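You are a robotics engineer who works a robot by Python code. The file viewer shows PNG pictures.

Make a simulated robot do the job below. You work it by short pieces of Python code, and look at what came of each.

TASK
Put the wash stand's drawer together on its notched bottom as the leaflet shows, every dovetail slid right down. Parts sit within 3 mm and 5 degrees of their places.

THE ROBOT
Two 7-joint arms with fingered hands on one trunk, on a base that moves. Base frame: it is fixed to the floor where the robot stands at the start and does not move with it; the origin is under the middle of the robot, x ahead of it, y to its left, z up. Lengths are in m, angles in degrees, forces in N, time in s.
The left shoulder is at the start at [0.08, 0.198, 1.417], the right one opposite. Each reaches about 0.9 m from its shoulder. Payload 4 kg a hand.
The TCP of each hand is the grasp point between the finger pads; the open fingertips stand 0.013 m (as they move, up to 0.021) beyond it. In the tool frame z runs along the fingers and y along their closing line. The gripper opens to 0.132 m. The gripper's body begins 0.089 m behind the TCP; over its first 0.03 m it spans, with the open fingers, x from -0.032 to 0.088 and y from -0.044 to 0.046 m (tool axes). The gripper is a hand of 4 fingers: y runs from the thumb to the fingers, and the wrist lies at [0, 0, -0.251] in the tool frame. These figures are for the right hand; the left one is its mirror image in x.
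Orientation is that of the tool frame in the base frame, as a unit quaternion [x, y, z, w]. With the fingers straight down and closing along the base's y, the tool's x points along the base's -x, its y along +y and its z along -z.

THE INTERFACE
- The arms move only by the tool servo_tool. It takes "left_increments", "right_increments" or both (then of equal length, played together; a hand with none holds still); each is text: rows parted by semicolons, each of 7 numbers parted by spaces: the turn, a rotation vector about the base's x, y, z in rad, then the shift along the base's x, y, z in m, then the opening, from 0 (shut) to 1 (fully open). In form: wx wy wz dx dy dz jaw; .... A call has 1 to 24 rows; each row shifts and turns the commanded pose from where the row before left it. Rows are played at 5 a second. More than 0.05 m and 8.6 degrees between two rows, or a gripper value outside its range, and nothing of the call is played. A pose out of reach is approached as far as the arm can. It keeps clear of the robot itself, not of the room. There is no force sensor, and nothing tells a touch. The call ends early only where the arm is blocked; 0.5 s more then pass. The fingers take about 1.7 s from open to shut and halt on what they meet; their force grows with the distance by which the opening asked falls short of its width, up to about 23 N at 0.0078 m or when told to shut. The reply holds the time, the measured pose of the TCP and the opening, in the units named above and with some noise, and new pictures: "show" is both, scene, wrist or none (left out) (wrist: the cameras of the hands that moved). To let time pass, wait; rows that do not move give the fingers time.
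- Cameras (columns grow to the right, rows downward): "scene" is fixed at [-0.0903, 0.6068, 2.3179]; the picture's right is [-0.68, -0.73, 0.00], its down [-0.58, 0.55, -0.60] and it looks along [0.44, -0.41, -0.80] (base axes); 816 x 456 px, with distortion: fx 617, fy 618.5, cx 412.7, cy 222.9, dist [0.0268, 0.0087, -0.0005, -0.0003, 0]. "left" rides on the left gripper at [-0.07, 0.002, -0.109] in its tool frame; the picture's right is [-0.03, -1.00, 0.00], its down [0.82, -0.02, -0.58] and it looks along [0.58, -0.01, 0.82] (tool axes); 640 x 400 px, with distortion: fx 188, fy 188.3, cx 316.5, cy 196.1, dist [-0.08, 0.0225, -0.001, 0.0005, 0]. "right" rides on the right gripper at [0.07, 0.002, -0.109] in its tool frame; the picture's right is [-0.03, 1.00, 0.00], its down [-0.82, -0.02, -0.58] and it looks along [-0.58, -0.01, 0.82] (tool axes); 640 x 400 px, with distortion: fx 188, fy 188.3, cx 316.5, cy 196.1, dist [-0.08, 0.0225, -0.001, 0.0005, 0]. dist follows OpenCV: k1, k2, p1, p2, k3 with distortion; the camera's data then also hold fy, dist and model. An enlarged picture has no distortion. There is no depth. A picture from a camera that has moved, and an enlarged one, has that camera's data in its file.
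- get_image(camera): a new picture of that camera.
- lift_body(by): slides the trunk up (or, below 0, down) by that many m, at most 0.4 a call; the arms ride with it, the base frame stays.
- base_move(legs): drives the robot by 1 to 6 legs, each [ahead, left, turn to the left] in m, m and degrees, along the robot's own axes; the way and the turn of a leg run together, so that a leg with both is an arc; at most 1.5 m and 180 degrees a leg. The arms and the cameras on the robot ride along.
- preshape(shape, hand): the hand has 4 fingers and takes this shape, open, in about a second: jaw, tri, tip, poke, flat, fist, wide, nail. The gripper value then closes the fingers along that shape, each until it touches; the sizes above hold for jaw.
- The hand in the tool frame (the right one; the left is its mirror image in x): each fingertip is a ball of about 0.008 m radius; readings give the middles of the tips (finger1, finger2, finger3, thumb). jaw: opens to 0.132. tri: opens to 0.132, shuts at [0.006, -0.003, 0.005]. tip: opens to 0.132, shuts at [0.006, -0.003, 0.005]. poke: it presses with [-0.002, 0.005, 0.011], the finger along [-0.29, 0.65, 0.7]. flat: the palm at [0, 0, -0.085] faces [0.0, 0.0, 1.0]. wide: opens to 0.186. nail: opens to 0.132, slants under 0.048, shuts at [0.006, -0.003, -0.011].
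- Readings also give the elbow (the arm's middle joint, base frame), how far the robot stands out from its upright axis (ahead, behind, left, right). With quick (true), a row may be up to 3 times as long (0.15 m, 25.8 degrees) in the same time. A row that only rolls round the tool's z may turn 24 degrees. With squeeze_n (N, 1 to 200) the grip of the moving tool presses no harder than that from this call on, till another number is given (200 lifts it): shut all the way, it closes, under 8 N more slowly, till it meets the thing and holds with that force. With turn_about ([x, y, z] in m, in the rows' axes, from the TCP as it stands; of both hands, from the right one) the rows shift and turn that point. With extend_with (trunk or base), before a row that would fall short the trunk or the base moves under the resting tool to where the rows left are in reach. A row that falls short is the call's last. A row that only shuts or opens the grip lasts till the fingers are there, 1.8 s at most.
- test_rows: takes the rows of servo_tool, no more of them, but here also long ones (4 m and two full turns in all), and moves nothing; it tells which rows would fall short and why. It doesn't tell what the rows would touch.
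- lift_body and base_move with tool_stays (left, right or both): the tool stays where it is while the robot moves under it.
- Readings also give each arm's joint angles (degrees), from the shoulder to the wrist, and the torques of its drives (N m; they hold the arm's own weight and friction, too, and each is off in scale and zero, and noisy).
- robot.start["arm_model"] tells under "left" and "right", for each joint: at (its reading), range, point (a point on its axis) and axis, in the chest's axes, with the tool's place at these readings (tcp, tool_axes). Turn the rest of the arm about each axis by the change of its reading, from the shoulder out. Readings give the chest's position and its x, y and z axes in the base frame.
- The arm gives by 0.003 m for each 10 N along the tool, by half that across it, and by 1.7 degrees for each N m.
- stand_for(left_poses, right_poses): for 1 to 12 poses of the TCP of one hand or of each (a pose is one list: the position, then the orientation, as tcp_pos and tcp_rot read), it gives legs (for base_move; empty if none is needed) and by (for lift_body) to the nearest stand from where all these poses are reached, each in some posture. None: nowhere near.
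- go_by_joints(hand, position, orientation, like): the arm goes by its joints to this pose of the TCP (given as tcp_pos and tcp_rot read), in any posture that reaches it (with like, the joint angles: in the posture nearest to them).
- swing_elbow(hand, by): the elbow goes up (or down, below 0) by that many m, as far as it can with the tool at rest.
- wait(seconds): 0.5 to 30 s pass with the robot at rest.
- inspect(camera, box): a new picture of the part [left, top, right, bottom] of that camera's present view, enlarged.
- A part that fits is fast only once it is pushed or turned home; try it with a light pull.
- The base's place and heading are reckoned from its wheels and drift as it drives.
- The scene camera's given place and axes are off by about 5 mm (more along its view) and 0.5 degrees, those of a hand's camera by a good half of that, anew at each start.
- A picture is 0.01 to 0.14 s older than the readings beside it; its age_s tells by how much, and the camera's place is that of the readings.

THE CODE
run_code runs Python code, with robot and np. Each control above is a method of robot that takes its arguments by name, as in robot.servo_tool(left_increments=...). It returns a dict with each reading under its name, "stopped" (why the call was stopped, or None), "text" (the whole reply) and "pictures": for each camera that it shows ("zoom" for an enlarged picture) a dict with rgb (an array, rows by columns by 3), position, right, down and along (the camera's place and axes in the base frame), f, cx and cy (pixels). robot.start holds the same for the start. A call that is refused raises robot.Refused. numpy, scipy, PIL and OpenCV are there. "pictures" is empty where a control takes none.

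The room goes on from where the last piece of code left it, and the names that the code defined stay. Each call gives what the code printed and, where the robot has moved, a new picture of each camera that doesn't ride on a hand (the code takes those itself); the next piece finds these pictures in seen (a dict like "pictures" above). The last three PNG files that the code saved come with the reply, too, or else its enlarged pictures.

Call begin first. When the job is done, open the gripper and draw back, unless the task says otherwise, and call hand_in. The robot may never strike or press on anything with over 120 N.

Request:
begin()

```text
The code runs in /workdir/runs/start0.
t: 0.0
left_tcp_pos: [0.6454, 0.0655, 1.1101]
left_tcp_rot: [0.0, 1.0, -0.001, 0.0]
left_width: 0.1315
left_shape: jaw
left_fingertips: [[-0.0178, 0.0737, 0.0052], [0.0177, 0.0744, 0.0051], [0.0178, -0.0744, 0.0051], [-0.0181, -0.0744, 0.0053]]
left_joint angles: [-13.2, 48.6, 11.9, 56.7, 109.0, 160.4, -147.8]
left_joint torques: [0.37, 22.73, 15.37, 8.09, 0.09, -0.08, 0.14]
left_elbow: [0.3624, 0.1312, 1.2554]
right_tcp_pos: [0.3668, -0.278, 1.0231]
right_tcp_rot: [0.0, 1.0, 0.0, 0.0]
right_width: 0.1318
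right_shape: jaw
right_fingertips: [[0.0177, 0.0742, 0.0054], [-0.0183, 0.0739, 0.005], [-0.0181, -0.0733, 0.0054], [0.0179, -0.0741, 0.0049]]
right_joint angles: [15.8, -40.4, 71.2, 87.4, 105.9, 163.9, 0.1]
right_joint torques: [-1.23, 4.76, 10.66, 5.94, 0.01, 0.06, -0.06]
right_elbow: [0.0892, -0.2003, 1.1614]
trunk travel left (down, up): [-0.826, 0.014]
robot x, y, heading: [-0.0008, -0.0001, -0.0]
stands out: [0.74, 0.275, 0.278, 0.361]
chest position: [0.004, -0.0013, 1.4157]
chest axes: [[1.0, 0.0, -0.0024], [0.0, 1.0, 0.0006], [0.0024, -0.0006, 1.0]]
at 0 s; pictures: scene
```

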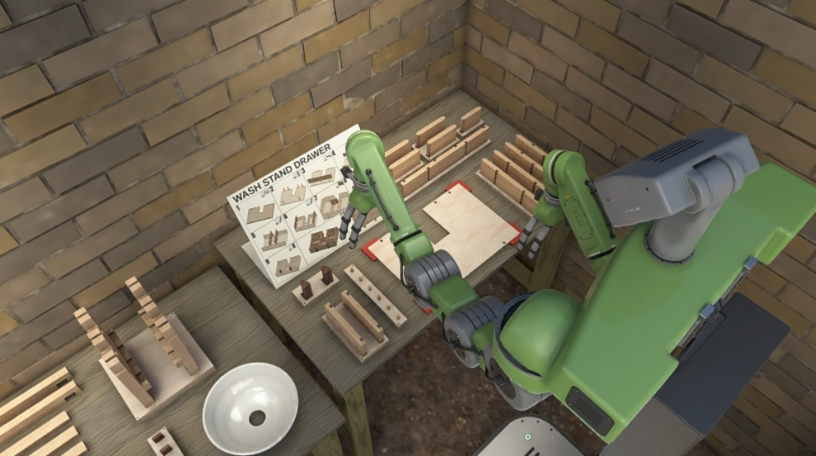

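```python
import numpy as np, cv2
from PIL import Image
print(robot.start.keys())
def save(p,name): Image.fromarray(p['rgb']).save(name)
r=robot.inspect(camera='scene',box=[220,115,380,295]); print(r['text']); save(r['pictures']['zoom'],'a.png')
r=robot.get_image(camera='left'); save(r['pictures']['left'],'b.png'); print(r['text'])
r=robot.get_image(camera='right'); save(r['pictures']['right'],'c.png')
print({k:v for k,v in r['pictures']['right'].items() if k!='rgb'})
print(robot.start['arm_model'])
```

```text
dict_keys(['stopped', 'text', 't', 'left_tcp_pos', 'left_tcp_rot', 'left_width', 'left_shape', 'left_fingertips', 'left_joint angles', 'left_joint torques', 'left_elbow', 'right_tcp_pos', 'right_tcp_rot', 'right_width', 'right_shape', 'right_fingertips', 'right_joint angles', 'right_joint torques', 'right_elbow', 'trunk travel left (down, up)', 'robot x, y, heading', 'stands out', 'chest position', 'chest axes', 'pictures', 'arm_model'])
2.52 times; it has an f, cx and cy of its own
taken
{'position': array([ 0.2968, -0.2756,  1.1321]), 'right': array([ 2.480e-02,  9.997e-01, -2.000e-04]), 'down': array([ 0.8164, -0.0201,  0.5772]), 'along': array([ 0.5769, -0.0145, -0.8167]), 'f': 188.0, 'cx': 316.5, 'cy': 196.1, 'fy': 188.3, 'dist': array([-0.08  ,  0.0225, -0.001 ,  0.0005,  0.    ]), 'model': 'radial', 'age_s': 0.017}
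{'left': {'at': [-13.17, 48.65, 11.91, 56.69, 109.03, 160.42, -147.8], 'range': [[-107.0, 107.0], [-66.0, 124.0], [-26.0, 95.0], [2.0, 147.0], [-164.0, 164.0], [-164.0, 164.0], [-172.0, 172.0]], 'point': [[0.0764, 0.1984, 0.1003], [0.0766, 0.1983, 0.0002], [0.1996, 0.1695, -0.1104], [0.3594, 0.1321, -0.1612], [0.4599, 0.1086, -0.1483], [0.6393, 0.0666, -0.0528], [0.6396, 0.0666, -0.1228]], 'axis': [[-0.0024, 0.0006, 1.0], [-0.2279, -0.9737, 0.0], [-0.2279, -0.9737, 0.0], [-0.2279, -0.9737, 0.0], [-0.8645, 0.2024, -0.46], [-0.7348, 0.4619, 0.4968], [-0.0041, 0.0008, 1.0]], 'slides': [False, False, False, False, False, False, False], 'tcp': [0.6403, 0.0664, -0.3042], 'tool_axes': [[-1.0, 0.0, -0.0041], [0.0, 1.0, -0.0008], [0.0041, -0.0008, -1.0]]}, 'right': {'at': [15.76, -40.45, 71.22, 87.38, 105.86, 163.86, 0.09], 'range': [[-107.0, 107.0], [-66.0, 124.0], [-26.0, 95.0], [2.0, 147.0], [-164.0, 164.0], [-164.0, 164.0], [-172.0, 172.0]], 'point': [[0.0764, -0.1967, 0.1005], [0.0766, -0.1967, 0.0004], [-0.0279, -0.1672, -0.1276], [0.0849, -0.199, -0.2532], [0.184, -0.227, -0.2386], [0.3598, -0.2767, -0.1403], [0.3601, -0.2767, -0.2103]], 'axis': [[0.0024, -0.0006, -1.0], [-0.2717, -0.9624, -0.0001], [-0.2717, -0.9624, -0.0001], [-0.2717, -0.9624, -0.0001], [0.8473, -0.2392, 0.4741], [0.8682, 0.0009, -0.4962], [0.0045, -0.0006, -1.0]], 'slides': [False, False, False, False, False, False, False], 'tcp': [0.361, -0.2768, -0.3916], 'tool_axes': [[-1.0, 0.0003, -0.0045], [0.0003, 1.0, -0.0006], [0.0045, -0.0006, -1.0]]}}
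at 0 s; pictures: a.png, b.png, c.png
```

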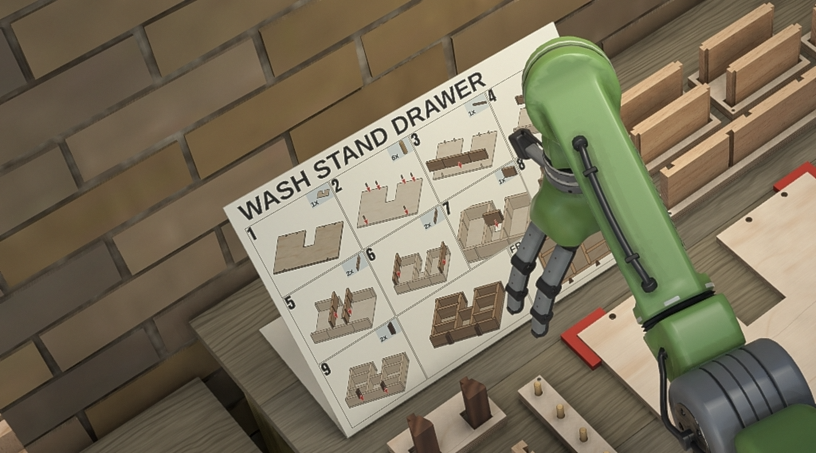

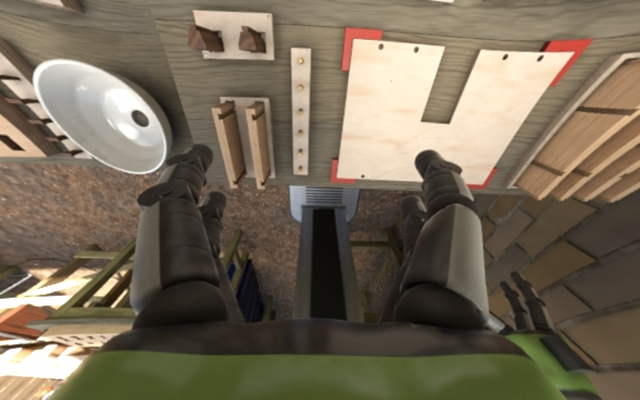

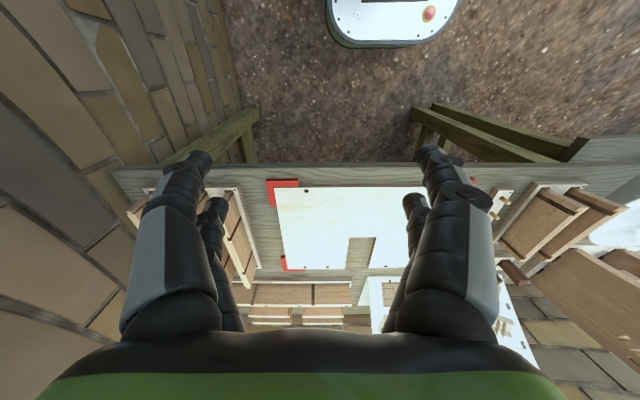

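```python
import time
from scipy.spatial.transform import Rotation as Rot
def insp(cam,box,name=None):
    r=robot.inspect(camera=cam,box=[int(b) for b in box]); p=r['pictures']['zoom']
    if name: save(p,name)
    return p
p=insp('scene',[380,90,560,240],'a.png')
print({k:v for k,v in p.items() if k!='rgb'}, p['rgb'].shape)
insp('scene',[280,240,440,380],'b.png')
insp('scene',[0,250,330,456],'c.png')
```

```text
{'position': array([-0.0903,  0.6068,  2.3179]), 'right': array([-0.6816, -0.7317,  0.    ]), 'down': array([-0.585 ,  0.545 , -0.6006]), 'along': array([ 0.4395, -0.4094, -0.7995]), 'f': 1870.0, 'cx': 234.6, 'cy': 401.0, 'age_s': 0.085} (453, 816, 3)
at 0 s; pictures: a.png, b.png, c.png
```

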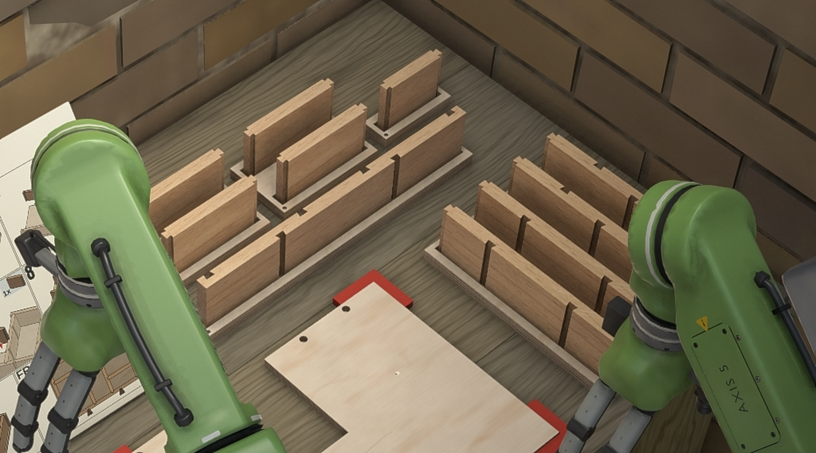

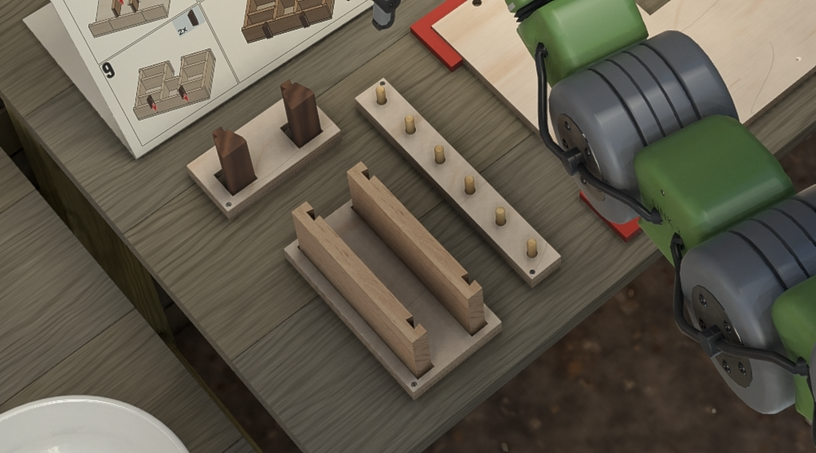

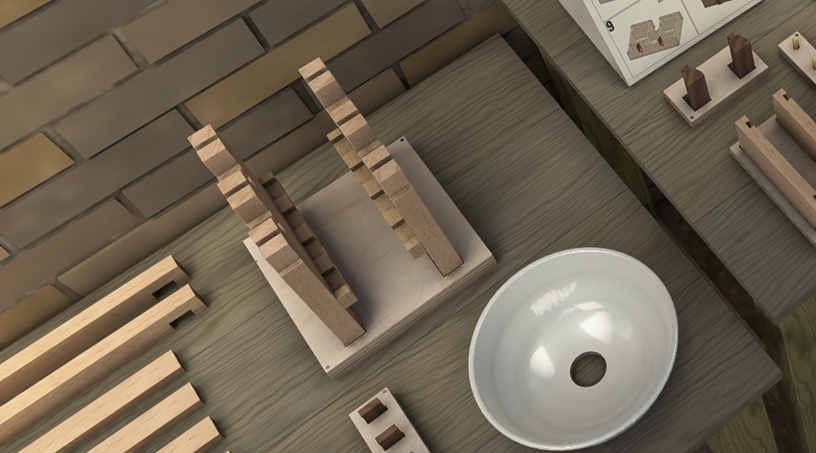

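```python
S={'r':robot.start}
def upd(r):
    if 'left_tcp_pos' in r: S['r']=r
    return r
def pose(h):
    r=S['r']; return np.array(r[h+'_tcp_pos'],float), Rot.from_quat(r[h+'_tcp_rot'])
JAW={'left':1.0,'right':1.0}
def fmt(rows): return '; '.join(' '.join('%.6f'%v for v in row) for row in rows)
def mkrows(p0,R0,p1,R1,j0,j1,step=0.04,astep=7.5,n=None):
    d=np.array(p1)-p0; w=(R1*R0.inv()).as_rotvec()
    if n is None: n=max(1,int(np.ceil(np.linalg.norm(d)/step-1e-9)),int(np.ceil(np.degrees(np.linalg.norm(w))/astep-1e-9)))
    return [list(w/n)+list(d/n)+[j0+(j1-j0)*(i+1)/n] for i in range(n)]
def play(h,rows,**kw):
    r=None
    for i in range(0,len(rows),24):
        r=upd(robot.servo_tool(**{h+'_increments':fmt(rows[i:i+24])},**kw))
        JAW[h]=rows[min(i+23,len(rows)-1)][6]
        if r['stopped']: print('STOPPED',r['stopped']); break
    return r
def Rdown(yaw=0): # fingers down, yaw about base z from the start pose
    return Rot.from_euler('z',yaw,degrees=True)*Rot.from_quat([0,1,0,0])
def st(h):
    p,R=pose(h); r=S['r']
    print(h,'t=%.1f'%r['t'],np.round(p,4),'rv',np.round(np.degrees((R*Rdown().inv()).as_rotvec()),2),'w',r[h+'_width'],'q',r[h+'_joint angles'])
p,R=pose('left')
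rows=mkrows(p,R,[0.40,0.36,1.15],Rdown(0),1,1)
print(robot.test_rows(left_increments=fmt(rows))['text'])
r=play('left',rows); print(r['text'])
insp('scene',[220,115,400,295],'a.png')
insp('scene',[330,90,560,330],'b.png')
```

```text
left hand would fall short: row 6, 7, 8, 9, 10 (row 6: joint 3, 6 at its end (1 is at the shoulder); short by 0.008 m and 0.0 degrees; no clear posture reaches the last pose from here; it does with the base -0.1 m ahead and 0.0 to the left; it does with the tool turned by [11.0, -11.0, 0.0] degrees about the base axes; with extend_with the robot looks for a place from which the rows are in reach)
left fingertips at the last pose, as now bent (base frame): [[0.417, 0.434, 1.145], [0.381, 0.434, 1.145], [0.381, 0.286, 1.145], [0.417, 0.286, 1.145]]
t: 1.9
left_tcp_pos: [0.504, 0.2316, 1.1287]
left_tcp_rot: [0.0, 1.0, -0.001, -0.001]
left_width: 0.1315
left_shape: jaw
left_fingertips: [[-0.0178, 0.0737, 0.0052], [0.0177, 0.0744, 0.0051], [0.0178, -0.0744, 0.0051], [-0.0181, -0.0744, 0.0053]]
left_joint angles: [4.7, -12.3, 92.0, 37.9, 107.5, 162.1, -167.2]
left_joint torques: [-0.79, 11.98, 16.25, 7.97, 0.09, 0.02, 0.05]
left_elbow: [0.2156, 0.2116, 1.2711]
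left hand out of reach, approached as far as the arm can: row 6 (row 6: joint 3, 6 at its end (1 is at the shoulder); short by 0.009 m and 0.0 degrees)
right_tcp_pos: [0.3688, -0.2784, 1.0221]
right_tcp_rot: [0.0, 1.0, 0.0, 0.0]
right_width: 0.1318
right_shape: jaw
right_fingertips: [[0.0177, 0.0742, 0.0054], [-0.0183, 0.0739, 0.005], [-0.0181, -0.0733, 0.0054], [0.0179, -0.0741, 0.0049]]
right_joint angles: [15.7, -37.4, 65.3, 89.6, 107.8, 161.8, 2.1]
right_joint torques: [-0.98, 4.56, 10.65, 6.24, 0.02, 0.05, -0.1]
right_elbow: [0.0892, -0.1983, 1.1649]
left joints allow a turn about the tool's z of: [0.0, -340.0]
trunk travel left (down, up): [-0.826, 0.014]
robot x, y, heading: [-0.0008, -0.0001, -0.0]
stands out: [0.599, 0.275, 0.315, 0.361]
chest position: [0.0034, -0.0008, 1.4302]
chest axes: [[1.0, 0.0, -0.0022], [0.0, 1.0, 0.0003], [0.0022, -0.0003, 1.0]]
at 2 s; pictures: scene, a.png, b.png
```

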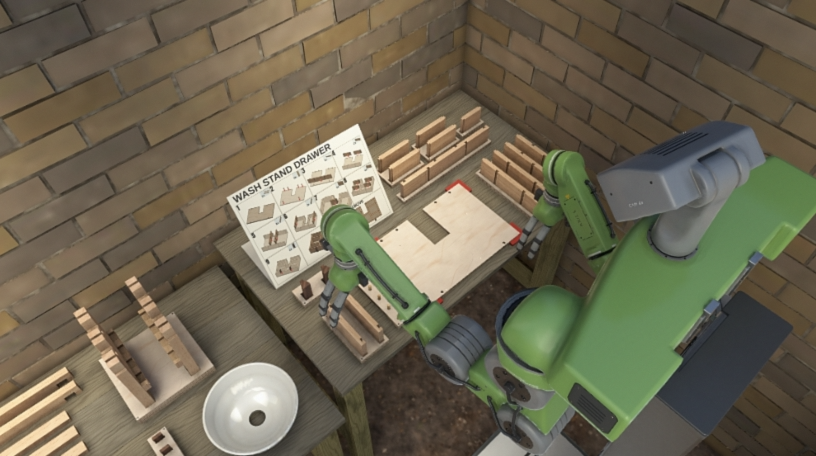

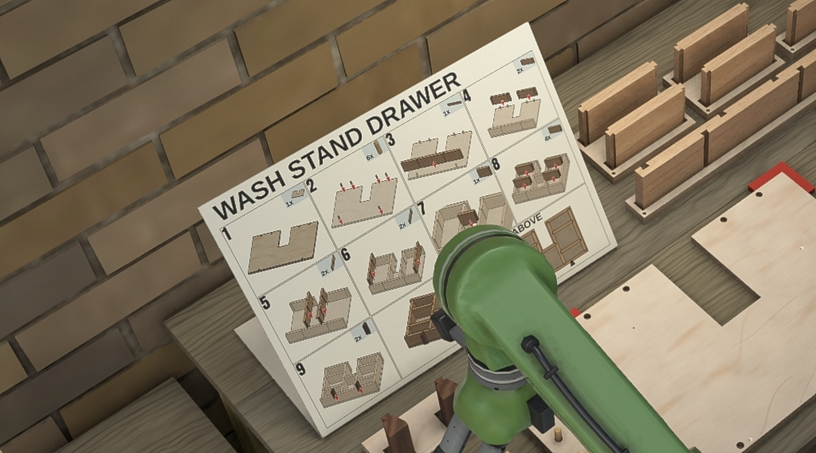

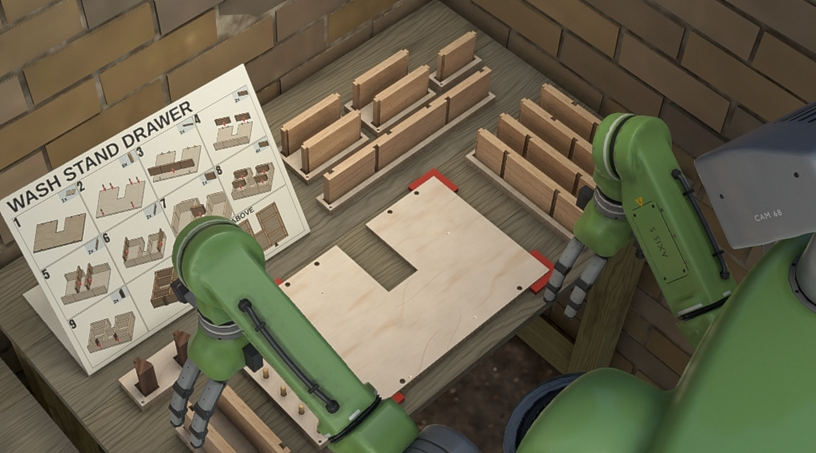

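```python
insp('scene',[235,165,335,241],'a.png')
insp('scene',[300,135,400,211],'b.png')
insp('scene',[245,205,345,281],'c.png')
```

```text
at 2 s; pictures: a.png, b.png, c.png
```

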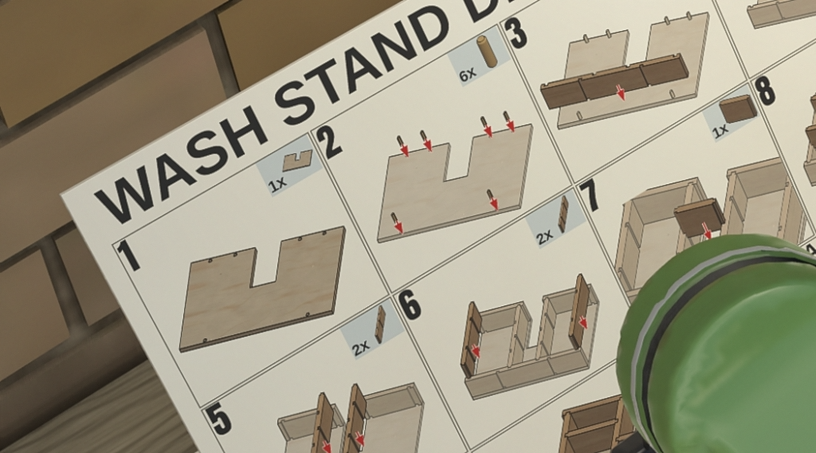

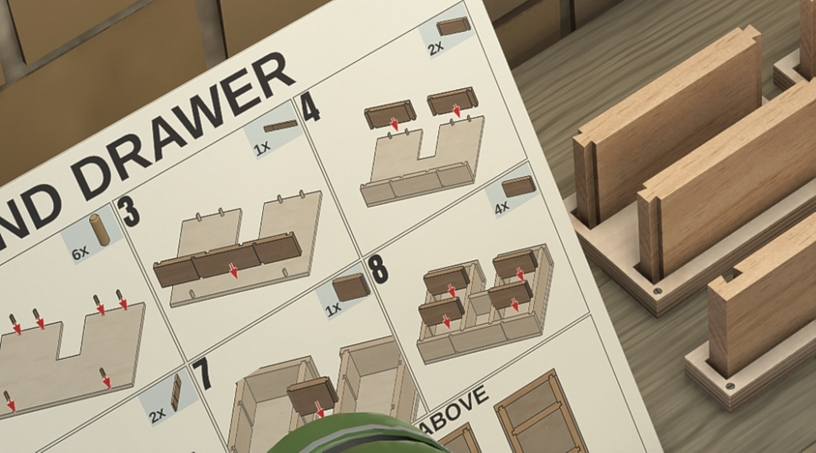

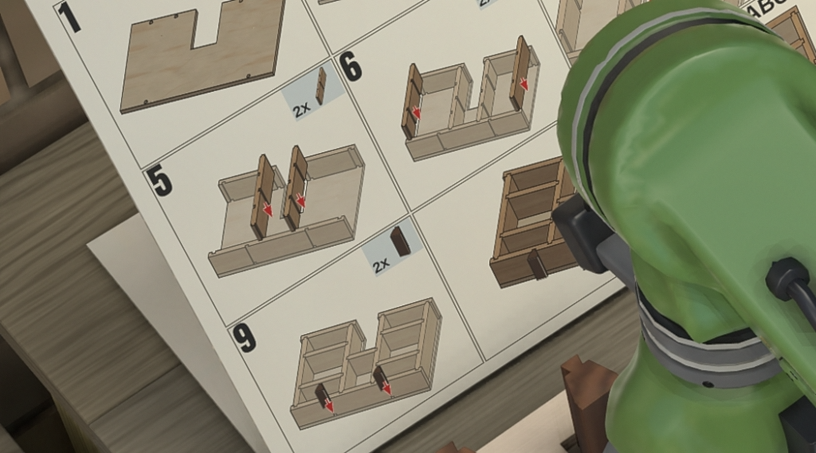

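```python
def goto(h,p1=None,R1=None,jaw=None,step=0.04,astep=7.5,n=None,**kw):
    p0,R0=pose(h)
    if p1 is None: p1=p0
    if R1 is None: R1=R0
    j=JAW[h] if jaw is None else jaw
    return play(h,mkrows(p0,R0,p1,R1,JAW[h],j,step,astep,n),**kw)
def ray(p,uv):
    uv=np.array(uv,float).reshape(-1,2)
    fy=p.get('fy',p['f'])
    if 'dist' in p and p['dist'] is not None:
        K=np.array([[p['f'],0,p['cx']],[0,fy,p['cy']],[0,0,1.]])
        n=cv2.undistortPointsIter(uv.reshape(-1,1,2),K,np.array(p['dist'],float),None,None,(cv2.TERM_CRITERIA_COUNT|cv2.TERM_CRITERIA_EPS,100,1e-9)).reshape(-1,2)
    else: n=np.c_[(uv[:,0]-p['cx'])/p['f'],(uv[:,1]-p['cy'])/fy]
    d=n[:,:1]*np.array(p['right'])+n[:,1:]*np.array(p['down'])+np.array(p['along'])
    return d/np.linalg.norm(d,axis=1,keepdims=True)
def onz(p,uv,z):
    d=ray(p,uv); o=np.array(p['position']); t=(z-o[2])/d[:,2]; return np.squeeze(o+d*t[:,None])
def proj(p,X):
    X=np.array(X,float).reshape(-1,3)-np.array(p['position'])
    c=np.c_[X@np.array(p['right']),X@np.array(p['down']),X@np.array(p['along'])]
    x=c[:,0]/c[:,2]; y=c[:,1]/c[:,2]
    if 'dist' in p and p['dist'] is not None:
        k1,k2,p1,p2,k3=p['dist']; r2=x*x+y*y; s=1+k1*r2+k2*r2*r2+k3*r2**3
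        x,y=x*s+2*p1*x*y+p2*(r2+2*x*x), y*s+p1*(r2+2*y*y)+2*p2*x*y
    return np.c_[p['f']*x+p['cx'],p.get('fy',p['f'])*y+p['cy']]
def tri(obs):
    A=np.zeros((3,3)); b=np.zeros(3)
    for p,uv in obs:
        d=ray(p,uv)[0]; M=np.eye(3)-np.outer(d,d); A+=M; b+=M@np.array(p['position'])
    X=np.linalg.solve(A,b)
    res=[np.linalg.norm(np.cross(X-np.array(p['position']),ray(p,uv)[0])) for p,uv in obs]
    return X,np.round(res,4)
def img(cam,name=None):
    r=robot.get_image(camera=cam); p=r['pictures'][cam]
    if name: save(p,name)
    return p
p,R=pose('left')
r=goto('left',[0.55,0.19,1.12],Rdown(90))
r=goto('left',[0.55,0.19,1.12],Rdown(179.9))
st('left'); print(r['text'])
L1=img('left','a.png')
```

```text
left t=8.3 [0.5511 0.1926 1.122 ] rv [  -0.72    0.18 -179.77] w 0.1315 q [-0.7, 2.2, 80.4, 31.9, 115.2, 153.3, 26.2]
t: 8.3
left_tcp_pos: [0.5511, 0.1926, 1.122]
left_tcp_rot: [1.0, 0.002, -0.004, -0.001]
left_width: 0.1315
left_shape: jaw
left_fingertips: [[-0.0178, 0.0737, 0.0052], [0.0177, 0.0744, 0.0051], [0.0178, -0.0744, 0.0051], [-0.0181, -0.0744, 0.0053]]
left_joint angles: [-0.7, 2.2, 80.4, 31.9, 115.2, 153.3, 26.2]
left_joint torques: [0.24, 15.98, 15.8, 8.07, 0.01, 0.05, 0.19]
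left_elbow: [0.2564, 0.1959, 1.2757]
right_tcp_pos: [0.3661, -0.2778, 1.0221]
right_tcp_rot: [0.0, 1.0, 0.0, 0.0]
right_width: 0.1318
right_shape: jaw
right_fingertips: [[0.0177, 0.0742, 0.0054], [-0.0183, 0.0739, 0.005], [-0.0181, -0.0733, 0.0054], [0.0179, -0.0741, 0.0049]]
right_joint angles: [15.8, -37.1, 64.3, 90.2, 108.2, 161.3, 2.4]
right_joint torques: [-1.14, 5.05, 10.29, 6.13, 0.02, 0.05, -0.06]
right_elbow: [0.0879, -0.2024, 1.1679]
left joints allow a turn about the tool's z of: [210.0, -150.0]
trunk travel left (down, up): [-0.84, 0.0]
robot x, y, heading: [-0.0008, -0.0001, -0.0]
stands out: [0.612, 0.275, 0.276, 0.361]
chest position: [0.0025, 0.0011, 1.4322]
chest axes: [[1.0, 0.0, -0.0019], [0.0, 1.0, 0.0001], [0.0019, -0.0001, 1.0]]
at 8 s; pictures: scene, a.png
```

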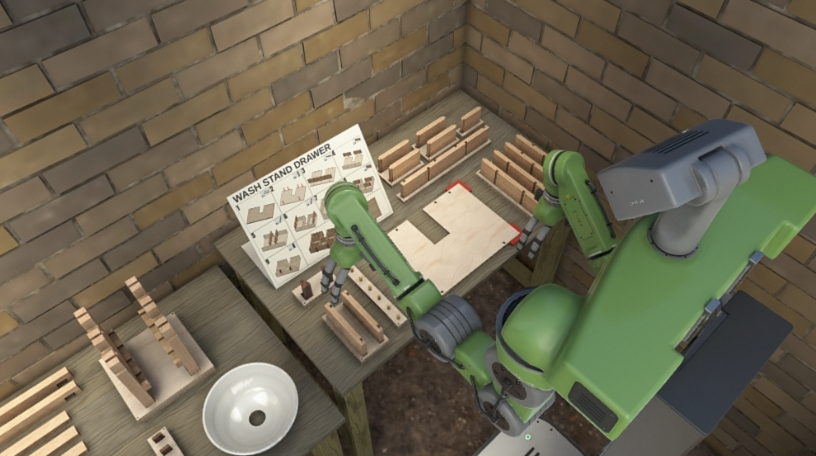

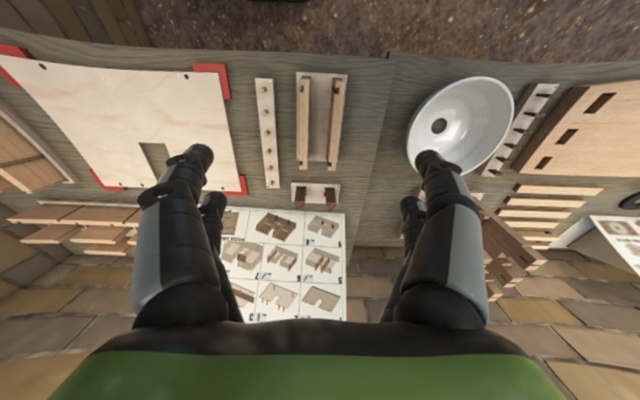

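```python
sc=seen['scene']
print(tri([(sc,(276,288)),(L1,(345,212))]))
print(tri([(sc,(257,418)),(L1,(438,126))]))
print(tri([(sc,(340,393)),(L1,(387,59))]))
print(tri([(sc,(227,195)),(L1,(347,330))]))
p=insp('left',[210,205,360,325]); Image.fromarray(p['rgb'][::-1,::-1]).save('a.png'); print(p['rgb'].shape,p['f'])
p=insp('left',[230,55,370,215]); Image.fromarray(p['rgb'][::-1,::-1]).save('b.png')
```

```text
(array([0.81692088, 0.28075446, 0.82909479]), array([0.0049, 0.0049]))
(array([0.59392859, 0.51925339, 0.73178942]), array([0.001, 0.001]))
(array([0.46490255, 0.3298646 , 0.80913968]), array([0.0081, 0.0081]))
(array([0.98781994, 0.2704459 , 1.06564381]), array([0.0116, 0.0116]))
(397, 640, 3) 585.1
at 8 s; pictures: a.png, b.png
```

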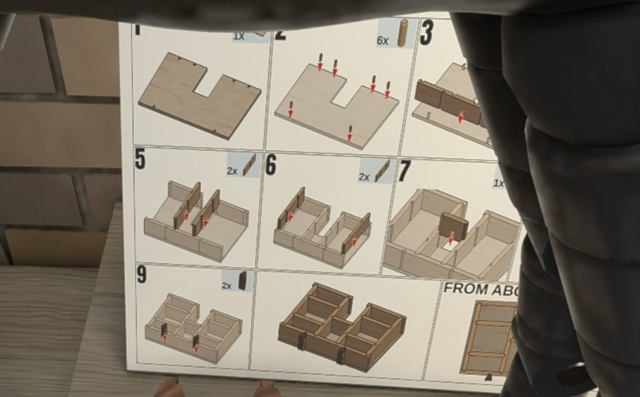

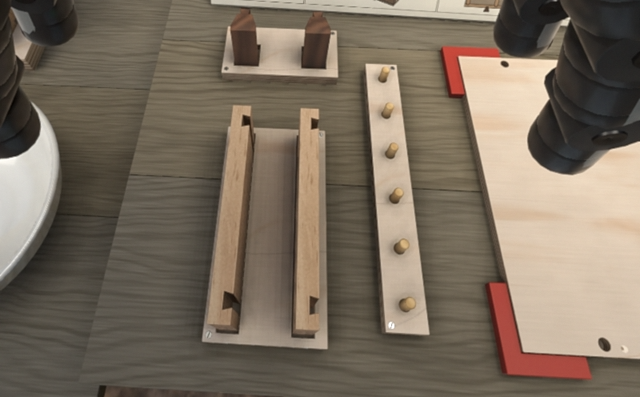

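```python
r=goto('left',[0.72,0.10,1.08],Rdown(180)); st('left')
L2=img('left','a.png')
def flip(p,name): Image.fromarray(p['rgb'][::-1,::-1]).save(name)
```

```text
left t=10.1 [0.7161 0.1    1.0807] rv [ -0.36  -0.18 179.77] w 0.1315 q [-8.7, 80.0, -9.6, 17.8, 146.1, 106.4, 64.6]
at 10 s; pictures: scene, a.png
```

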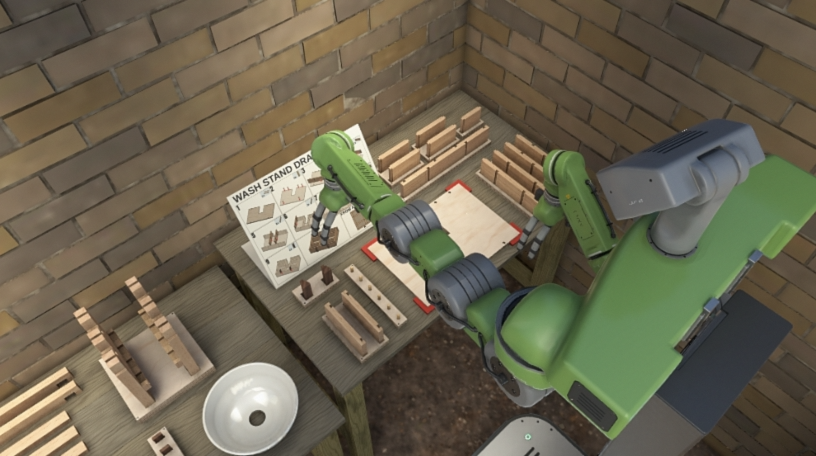

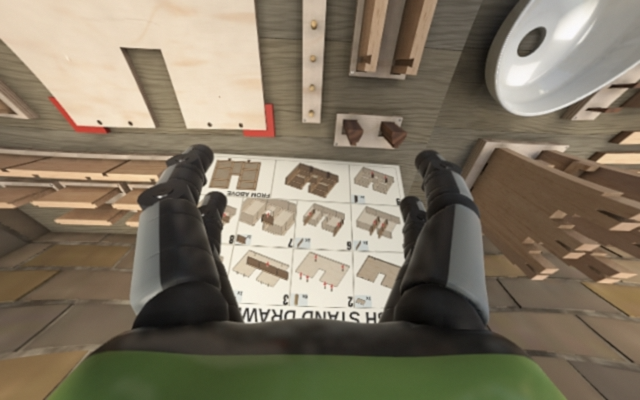

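```python
def zf(cam,cx,cy,w=106,fl=True):
    p=insp(cam,[cx-w/2,cy-w*0.3125,cx+w/2,cy+w*0.3125]); return p
def mosaic(ps,name,cols=2,fl=True):
    ims=[(p['rgb'][::-1,::-1] if fl else p['rgb']) if isinstance(p,dict) else p for p in ps]
    H=max(i.shape[0] for i in ims); W=max(i.shape[1] for i in ims)
    rows=(len(ims)+cols-1)//cols
    M=np.zeros((rows*H,cols*W,3),np.uint8)
    for k,i in enumerate(ims): M[(k//cols)*H:(k//cols)*H+i.shape[0],(k%cols)*W:(k%cols)*W+i.shape[1]]=i
    Image.fromarray(M).save(name)
mosaic([zf('left',372,178,80),zf('left',310,180,80),zf('left',238,176,80),zf('left',265,215,80)],'a.png')
mosaic([zf('left',375,222,80),zf('left',322,220,80),zf('left',320,272,90),zf('left',262,268,90)],'b.png')
```

```text
at 10 s; pictures: a.png, b.png
```

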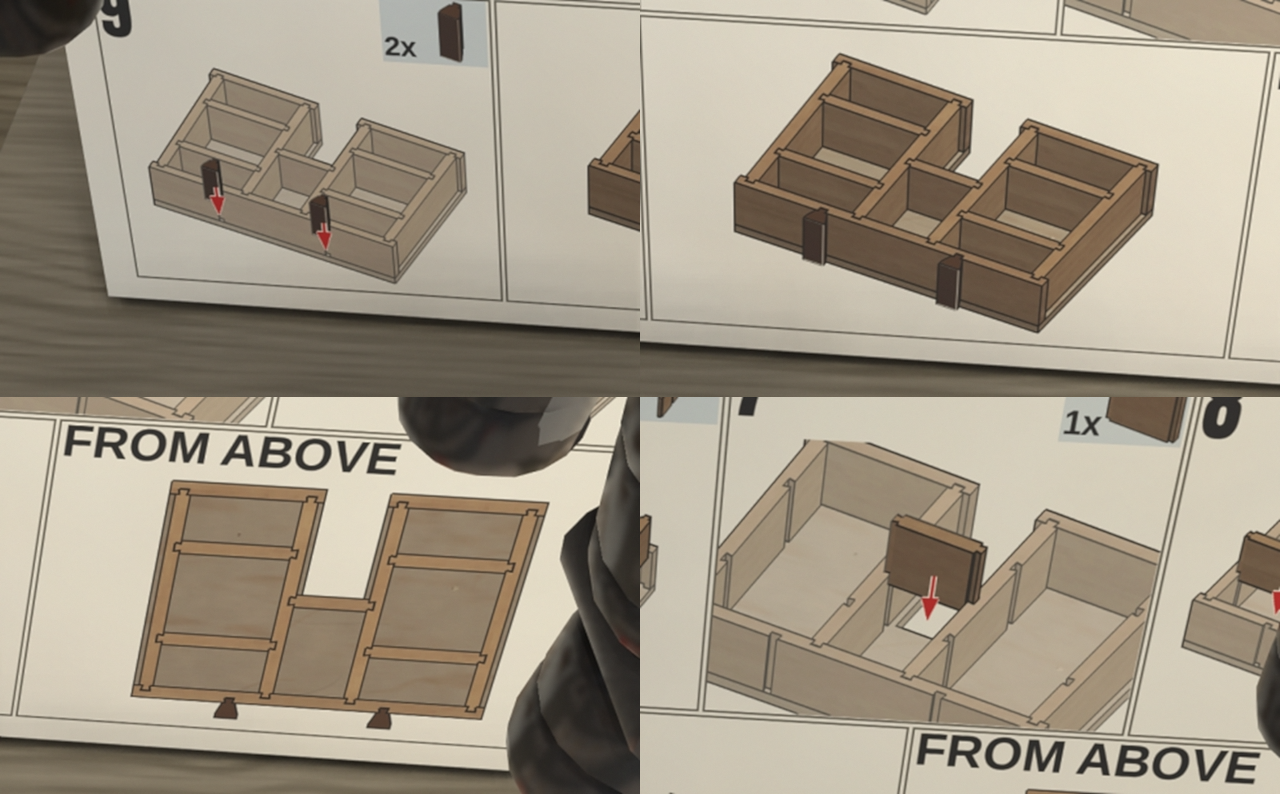

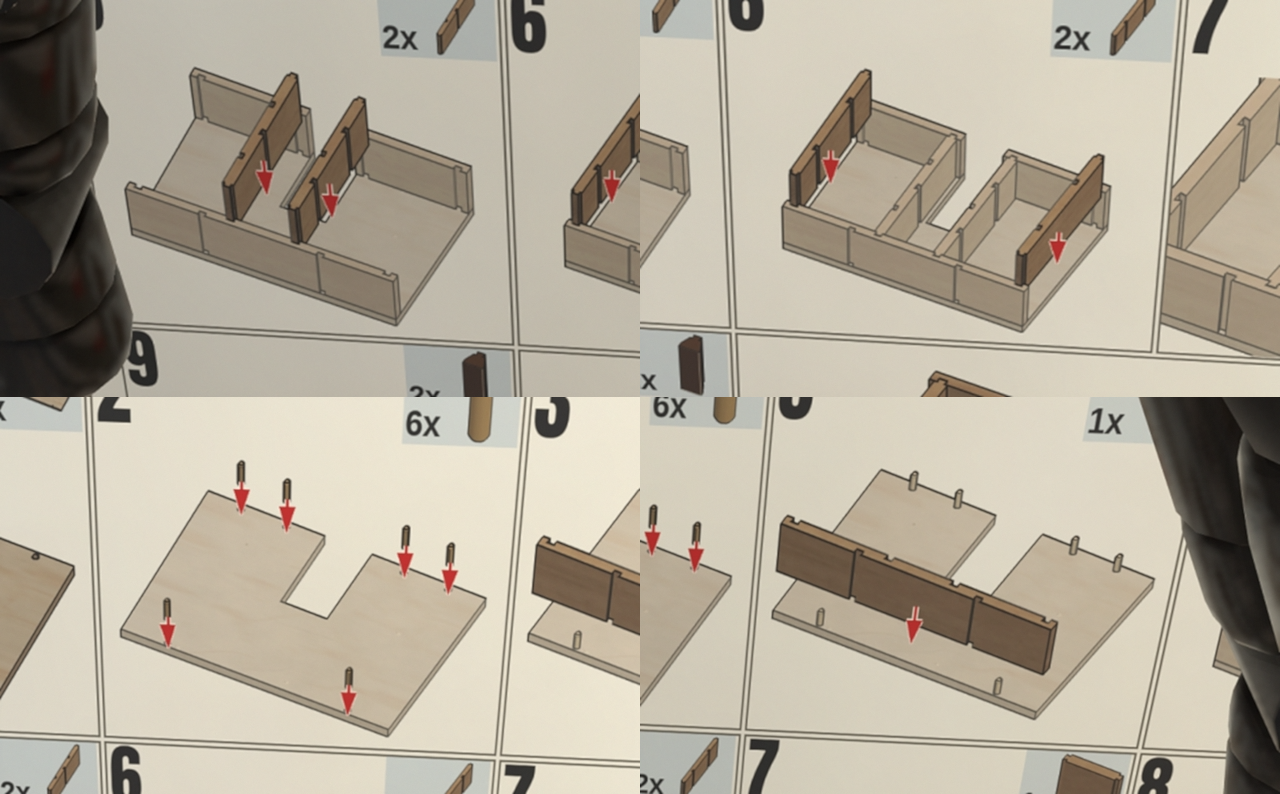

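```python
def ortho(p,z,xr,yr,res=0.001,grid=None):
    xs=np.arange(xr[1],xr[0],-res); ys=np.arange(yr[1],yr[0],-res)
    X,Y=np.meshgrid(xs,ys,indexing='ij')
    uv=proj(p,np.c_[X.ravel(),Y.ravel(),np.full(X.size,z)]).astype(np.float32)
    im=cv2.remap(p['rgb'],uv[:,0].reshape(X.shape),uv[:,1].reshape(X.shape),cv2.INTER_CUBIC)
    if grid:
        im=im.copy()
        for x in np.arange(np.ceil(xr[0]/grid)*grid,xr[1],grid):
            i=int(round((xr[1]-x)/res)); cv2.line(im,(0,i),(8,i),(0,255,255),1); cv2.putText(im,'%.3f'%x,(10,i+4),0,0.35,(0,255,255),1)
            for y in np.arange(np.ceil(yr[0]/grid)*grid,yr[1],grid):
                j=int(round((yr[1]-y)/res)); cv2.drawMarker(im,(j,i),(0,255,255),cv2.MARKER_CROSS,5,1)
        for y in np.arange(np.ceil(yr[0]/grid)*grid,yr[1],grid):
            j=int(round((yr[1]-y)/res)); cv2.putText(im,'%.3f'%y,(j-18,12),0,0.35,(0,255,255),1)
    return im
r=goto('left',[0.70,0.0,1.08],Rdown(180)); st('left')
L3=img('left','a.png')
p=insp('scene',[200,70,580,400])
Image.fromarray(ortho(p,0.83,(0.4,1.15),(-0.65,0.4),0.001,0.1)).save('b.png')
```

```text
left t=11.2 [0.7061 0.0457 1.0779] rv [ -0.54   0.18 179.77] w 0.1315 q [-13.7, 79.1, -10.1, 19.9, 145.8, 107.3, 69.1]
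at 11 s; pictures: scene, a.png, b.png
```

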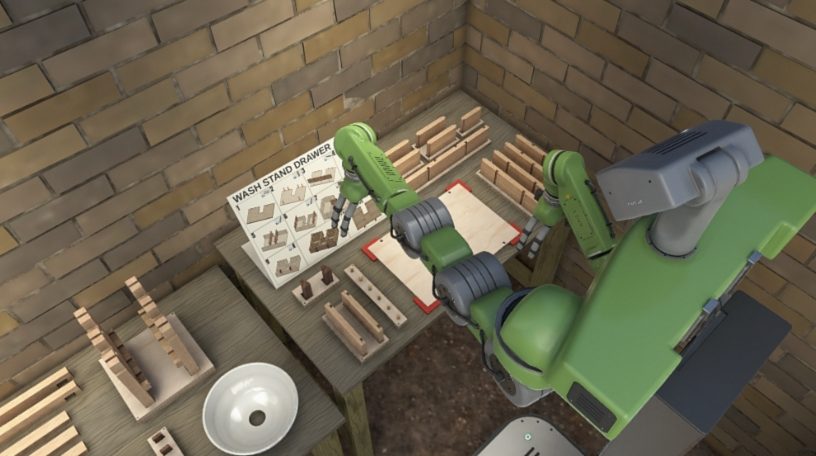

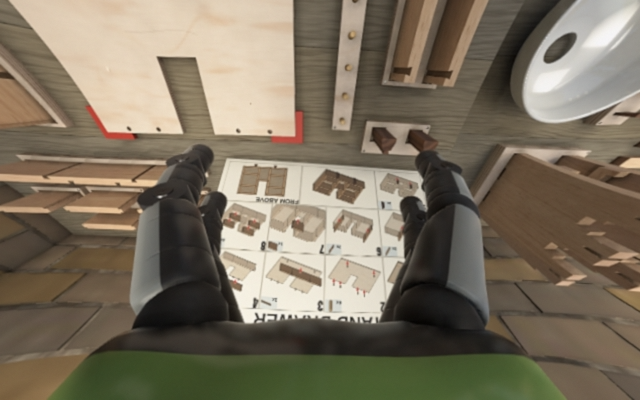

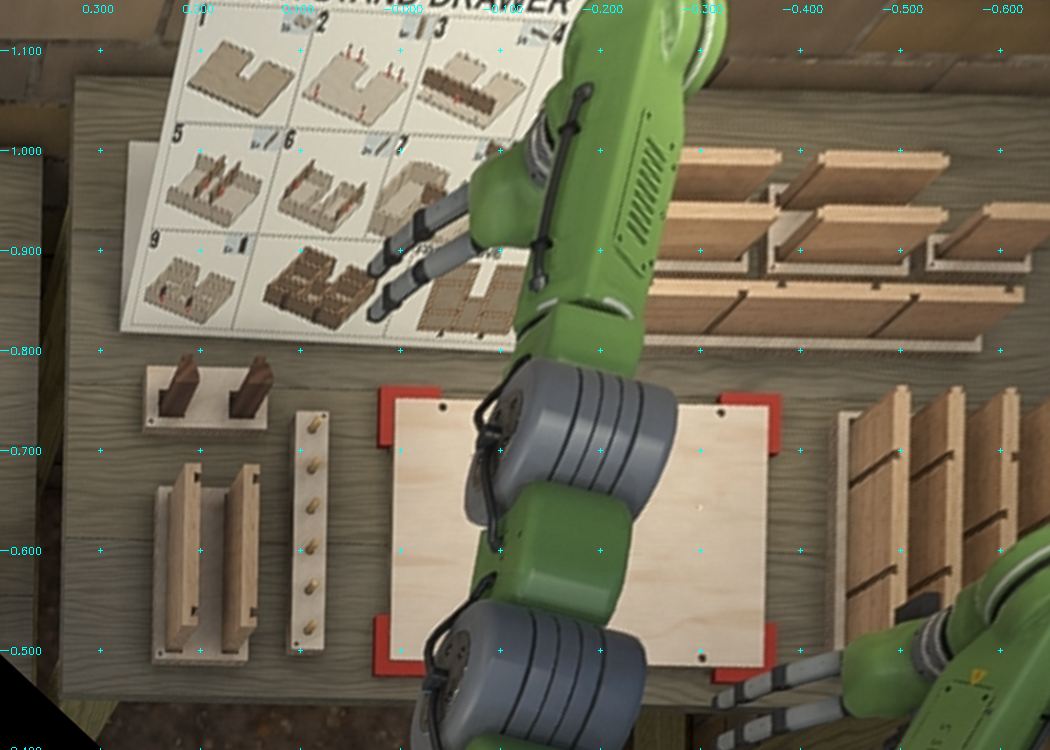

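```python
print(r['text'])
def play(h,rows,**kw):
    r=None
    for i in range(0,len(rows),24):
        r=upd(robot.servo_tool(**{h+'_increments':fmt(rows[i:i+24])},**kw))
        JAW[h]=rows[min(i+23,len(rows)-1)][6]
        bad=[l for l in r['text'].split('\n') if 'out of reach' in l or 'short' in l or 'blocked' in l]
        r['bad']=bad
        if r['stopped'] or bad: print('STOPPED',r['stopped'],bad); break
    return r
mosaic([zf('left',245,220,90),zf('left',240,265,90),zf('left',262,180,70)],'a.png')
r=goto('left',[0.50,0.20,1.06],Rdown(180)); st('left')
r=goto('left',[0.33,0.36,1.03],Rdown(180)); st('left')
r=goto('right',[0.52,-0.18,1.0],Rdown(0)); st('right')
R1=img('right','b.png')
```

```text
t: 11.2
left_tcp_pos: [0.7061, 0.0457, 1.0779]
left_tcp_rot: [1.0, -0.002, 0.003, 0.001]
left_width: 0.1315
left_shape: jaw
left_fingertips: [[-0.0178, 0.0737, 0.0052], [0.0177, 0.0744, 0.0051], [0.0178, -0.0744, 0.0051], [-0.0181, -0.0744, 0.0053]]
left_joint angles: [-13.7, 79.1, -10.1, 19.9, 145.8, 107.3, 69.1]
left_joint torques: [0.0, 25.76, 16.77, 8.87, 0.13, 0.06, 0.09]
left_elbow: [0.4069, 0.1227, 1.3701]
left hand out of reach, approached as far as the arm can: row 2 (row 2: the arm is stretched; short by 0.012 m and 0.0 degrees)
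right_tcp_pos: [0.3662, -0.2777, 1.0218]
right_tcp_rot: [0.0, 1.0, 0.0, 0.0]
right_width: 0.1318
right_shape: jaw
right_fingertips: [[0.0177, 0.0742, 0.0054], [-0.0183, 0.0739, 0.005], [-0.0181, -0.0733, 0.0054], [0.0179, -0.0741, 0.0049]]
right_joint angles: [15.8, -37.7, 65.3, 89.9, 107.8, 161.7, 2.0]
right_joint torques: [-1.07, 4.63, 10.85, 6.1, -0.08, 0.14, -0.09]
right_elbow: [0.0855, -0.1993, 1.164]
left joints allow a turn about the tool's z of: [240.0, -100.0]
trunk travel left (down, up): [-0.84, 0.0]
robot x, y, heading: [-0.0008, -0.0001, -0.0]
stands out: [0.758, 0.275, 0.28, 0.361]
chest position: [0.0036, 0.0003, 1.4298]
chest axes: [[1.0, 0.0001, -0.0027], [-0.0001, 1.0, -0.0001], [0.0027, 0.0001, 1.0]]
left t=13.4 [0.4996 0.1991 1.0593] rv [   0.36   -0.18 -179.88] w 0.1315 q [0.4, -14.2, 75.2, 53.0, 117.6, 150.8, 27.3]
STOPPED None ["left hand out of reach, approached as far as the arm can: row 5 (row 5: the arm would meet the robot's body; short by 0.009 m and 0.0 degrees)"]
left t=15.4 [0.3651 0.33   1.0369] rv [  -0.18    0.   -179.89] w 0.1315 q [24.9, -42.5, 81.9, 75.1, 116.1, 152.5, 1.3]
right t=17.5 [ 0.5243 -0.1776  0.9979] rv [0. 0. 0.] w 0.1318 q [-2.5, -1.3, 48.9, 63.7, 122.5, 144.7, 35.0]
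at 18 s; pictures: scene, a.png, b.png
```

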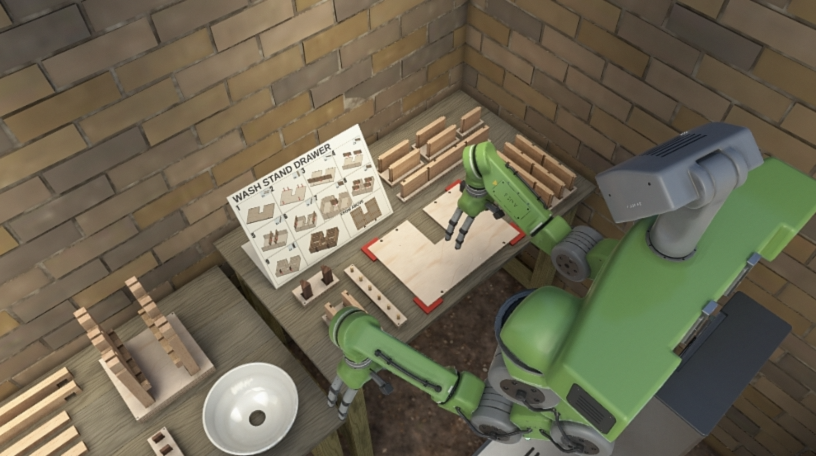

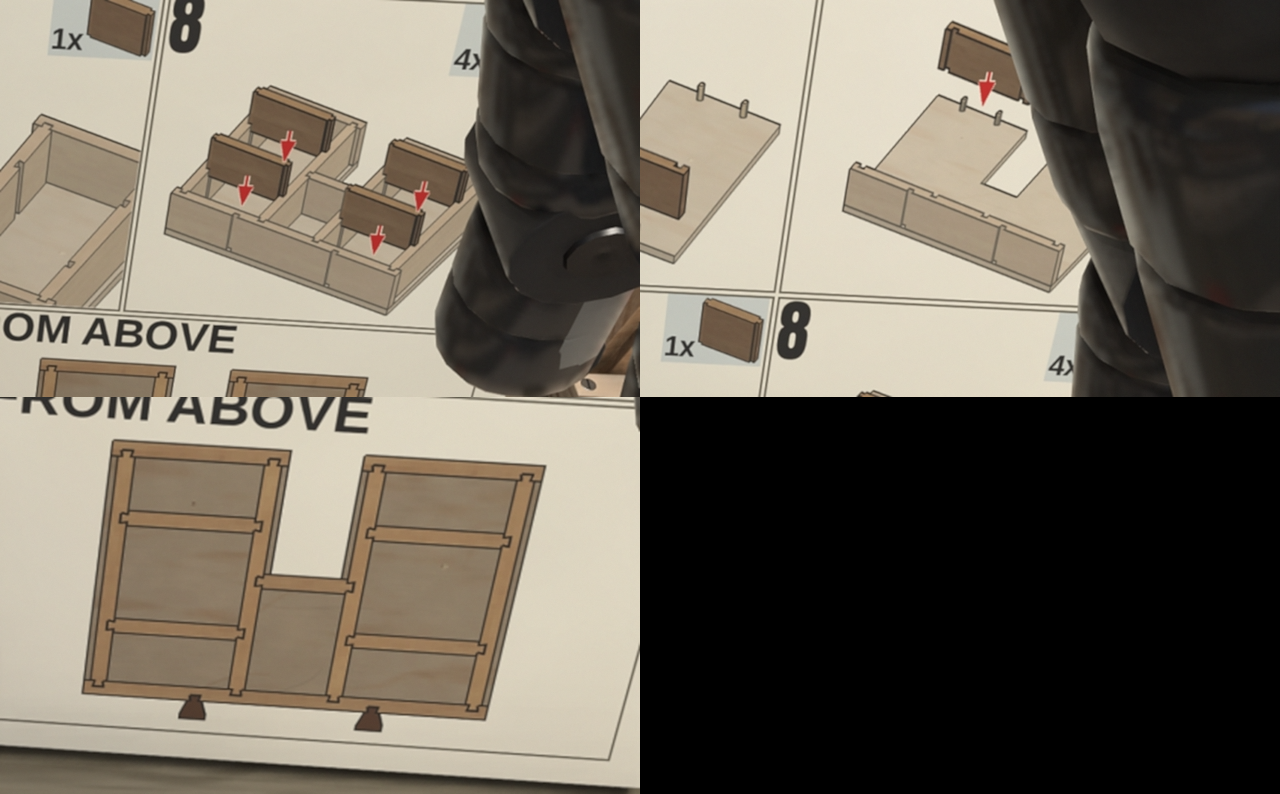

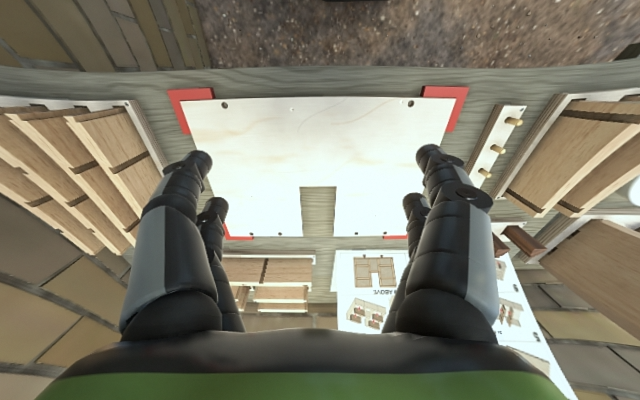

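```python
for i in range(5):
    r=upd(robot.wait(seconds=0.5)); print(r['t'],r['right_tcp_pos'],r['right_tcp_rot'],r['right_joint angles'],r['chest position'],r['robot x, y, heading'],r['right_joint torques'])
for i in range(4):
    p=img('right'); print(p['position'],p['right'],p['down'],p['along'])
r=robot.get_image(camera='right'); print(r.keys())
ps=[zf('right',224,105),zf('right',411,104),zf('right',262,233),zf('right',370,233)]
for p in ps: print({k:v for k,v in p.items() if k!='rgb'})
mosaic(ps,'a.png')
```

```text
18.0 [0.5246, -0.1777, 0.9985] [0.0, 1.0, 0.0, 0.0] [-2.5, -1.3, 48.9, 63.7, 122.5, 144.7, 35.0] [0.0024, -0.0001, 1.4275] [-0.0008, -0.0001, -0.0] [-1.25, 12.57, 11.86, 5.85, 0.05, 0.05, -0.04]
18.5 [0.5245, -0.1777, 0.9986] [0.0, 1.0, 0.0, 0.0] [-2.5, -1.3, 48.9, 63.7, 122.5, 144.8, 35.0] [0.0024, -0.0001, 1.4275] [-0.0008, -0.0001, -0.0] [-1.2, 12.24, 12.01, 6.13, 0.04, 0.04, -0.04]
19.0 [0.5247, -0.1777, 0.9985] [0.0, 1.0, 0.0, 0.0] [-2.5, -1.3, 48.9, 63.7, 122.5, 144.8, 35.0] [0.0026, 0.0, 1.4275] [-0.0008, -0.0001, -0.0] [-1.23, 11.8, 12.24, 6.18, 0.0, 0.08, -0.06]
19.6 [0.5246, -0.1777, 0.9985] [0.0, 1.0, 0.0, 0.0] [-2.5, -1.3, 48.9, 63.7, 122.5, 144.7, 35.0] [0.0026, 0.0, 1.4275] [-0.0008, -0.0001, -0.0] [-1.14, 12.16, 12.12, 6.13, 0.03, 0.09, -0.07]
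20.1 [0.5246, -0.1777, 0.9985] [0.0, 1.0, 0.0, 0.0] [-2.5, -1.3, 48.9, 63.7, 122.5, 144.7, 35.0] [0.0025, 0.0, 1.4275] [-0.0008, -0.0001, -0.0] [-1.18, 12.19, 12.03, 6.16, 0.03, 0.07, -0.05]
[ 0.4543 -0.1743  1.1084] [2.630e-02 9.997e-01 4.000e-04] [ 0.8164 -0.0217  0.577 ] [ 0.5769 -0.0149 -0.8167]
[ 0.4543 -0.1743  1.1084] [2.630e-02 9.997e-01 4.000e-04] [ 0.8164 -0.0217  0.577 ] [ 0.5769 -0.0149 -0.8167]
[ 0.4543 -0.1743  1.1084] [2.630e-02 9.997e-01 4.000e-04] [ 0.8164 -0.0217  0.577 ] [ 0.5769 -0.0149 -0.8167]
[ 0.4543 -0.1743  1.1084] [2.630e-02 9.997e-01 4.000e-04] [ 0.8164 -0.0217  0.577 ] [ 0.5769 -0.0149 -0.8167]
dict_keys(['stopped', 'text', 'taken', 'pictures'])
{'position': array([ 0.4543, -0.1743,  1.1084]), 'right': array([2.630e-02, 9.997e-01, 4.000e-04]), 'down': array([ 0.8164, -0.0217,  0.577 ]), 'along': array([ 0.5769, -0.0149, -0.8167]), 'f': 1003.0, 'cx': 841.0, 'cy': 709.3, 'age_s': 0.04}
{'position': array([ 0.4543, -0.1743,  1.1084]), 'right': array([2.630e-02, 9.997e-01, 4.000e-04]), 'down': array([ 0.8164, -0.0217,  0.577 ]), 'along': array([ 0.5769, -0.0149, -0.8167]), 'f': 1004.3, 'cx': -211.7, 'cy': 715.3, 'age_s': 0.04}
{'position': array([ 0.4543, -0.1743,  1.1084]), 'right': array([2.630e-02, 9.997e-01, 4.000e-04]), 'down': array([ 0.8164, -0.0217,  0.577 ]), 'along': array([ 0.5769, -0.0149, -0.8167]), 'f': 1071.9, 'cx': 642.1, 'cy': -16.3, 'age_s': 0.04}
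{'position': array([ 0.4543, -0.1743,  1.1084]), 'right': array([2.630e-02, 9.997e-01, 4.000e-04]), 'down': array([ 0.8164, -0.0217,  0.577 ]), 'along': array([ 0.5769, -0.0149, -0.8167]), 'f': 1073.4, 'cx': 3.8, 'cy': -16.3, 'age_s': 0.04}
at 20 s; pictures: scene, a.png
```

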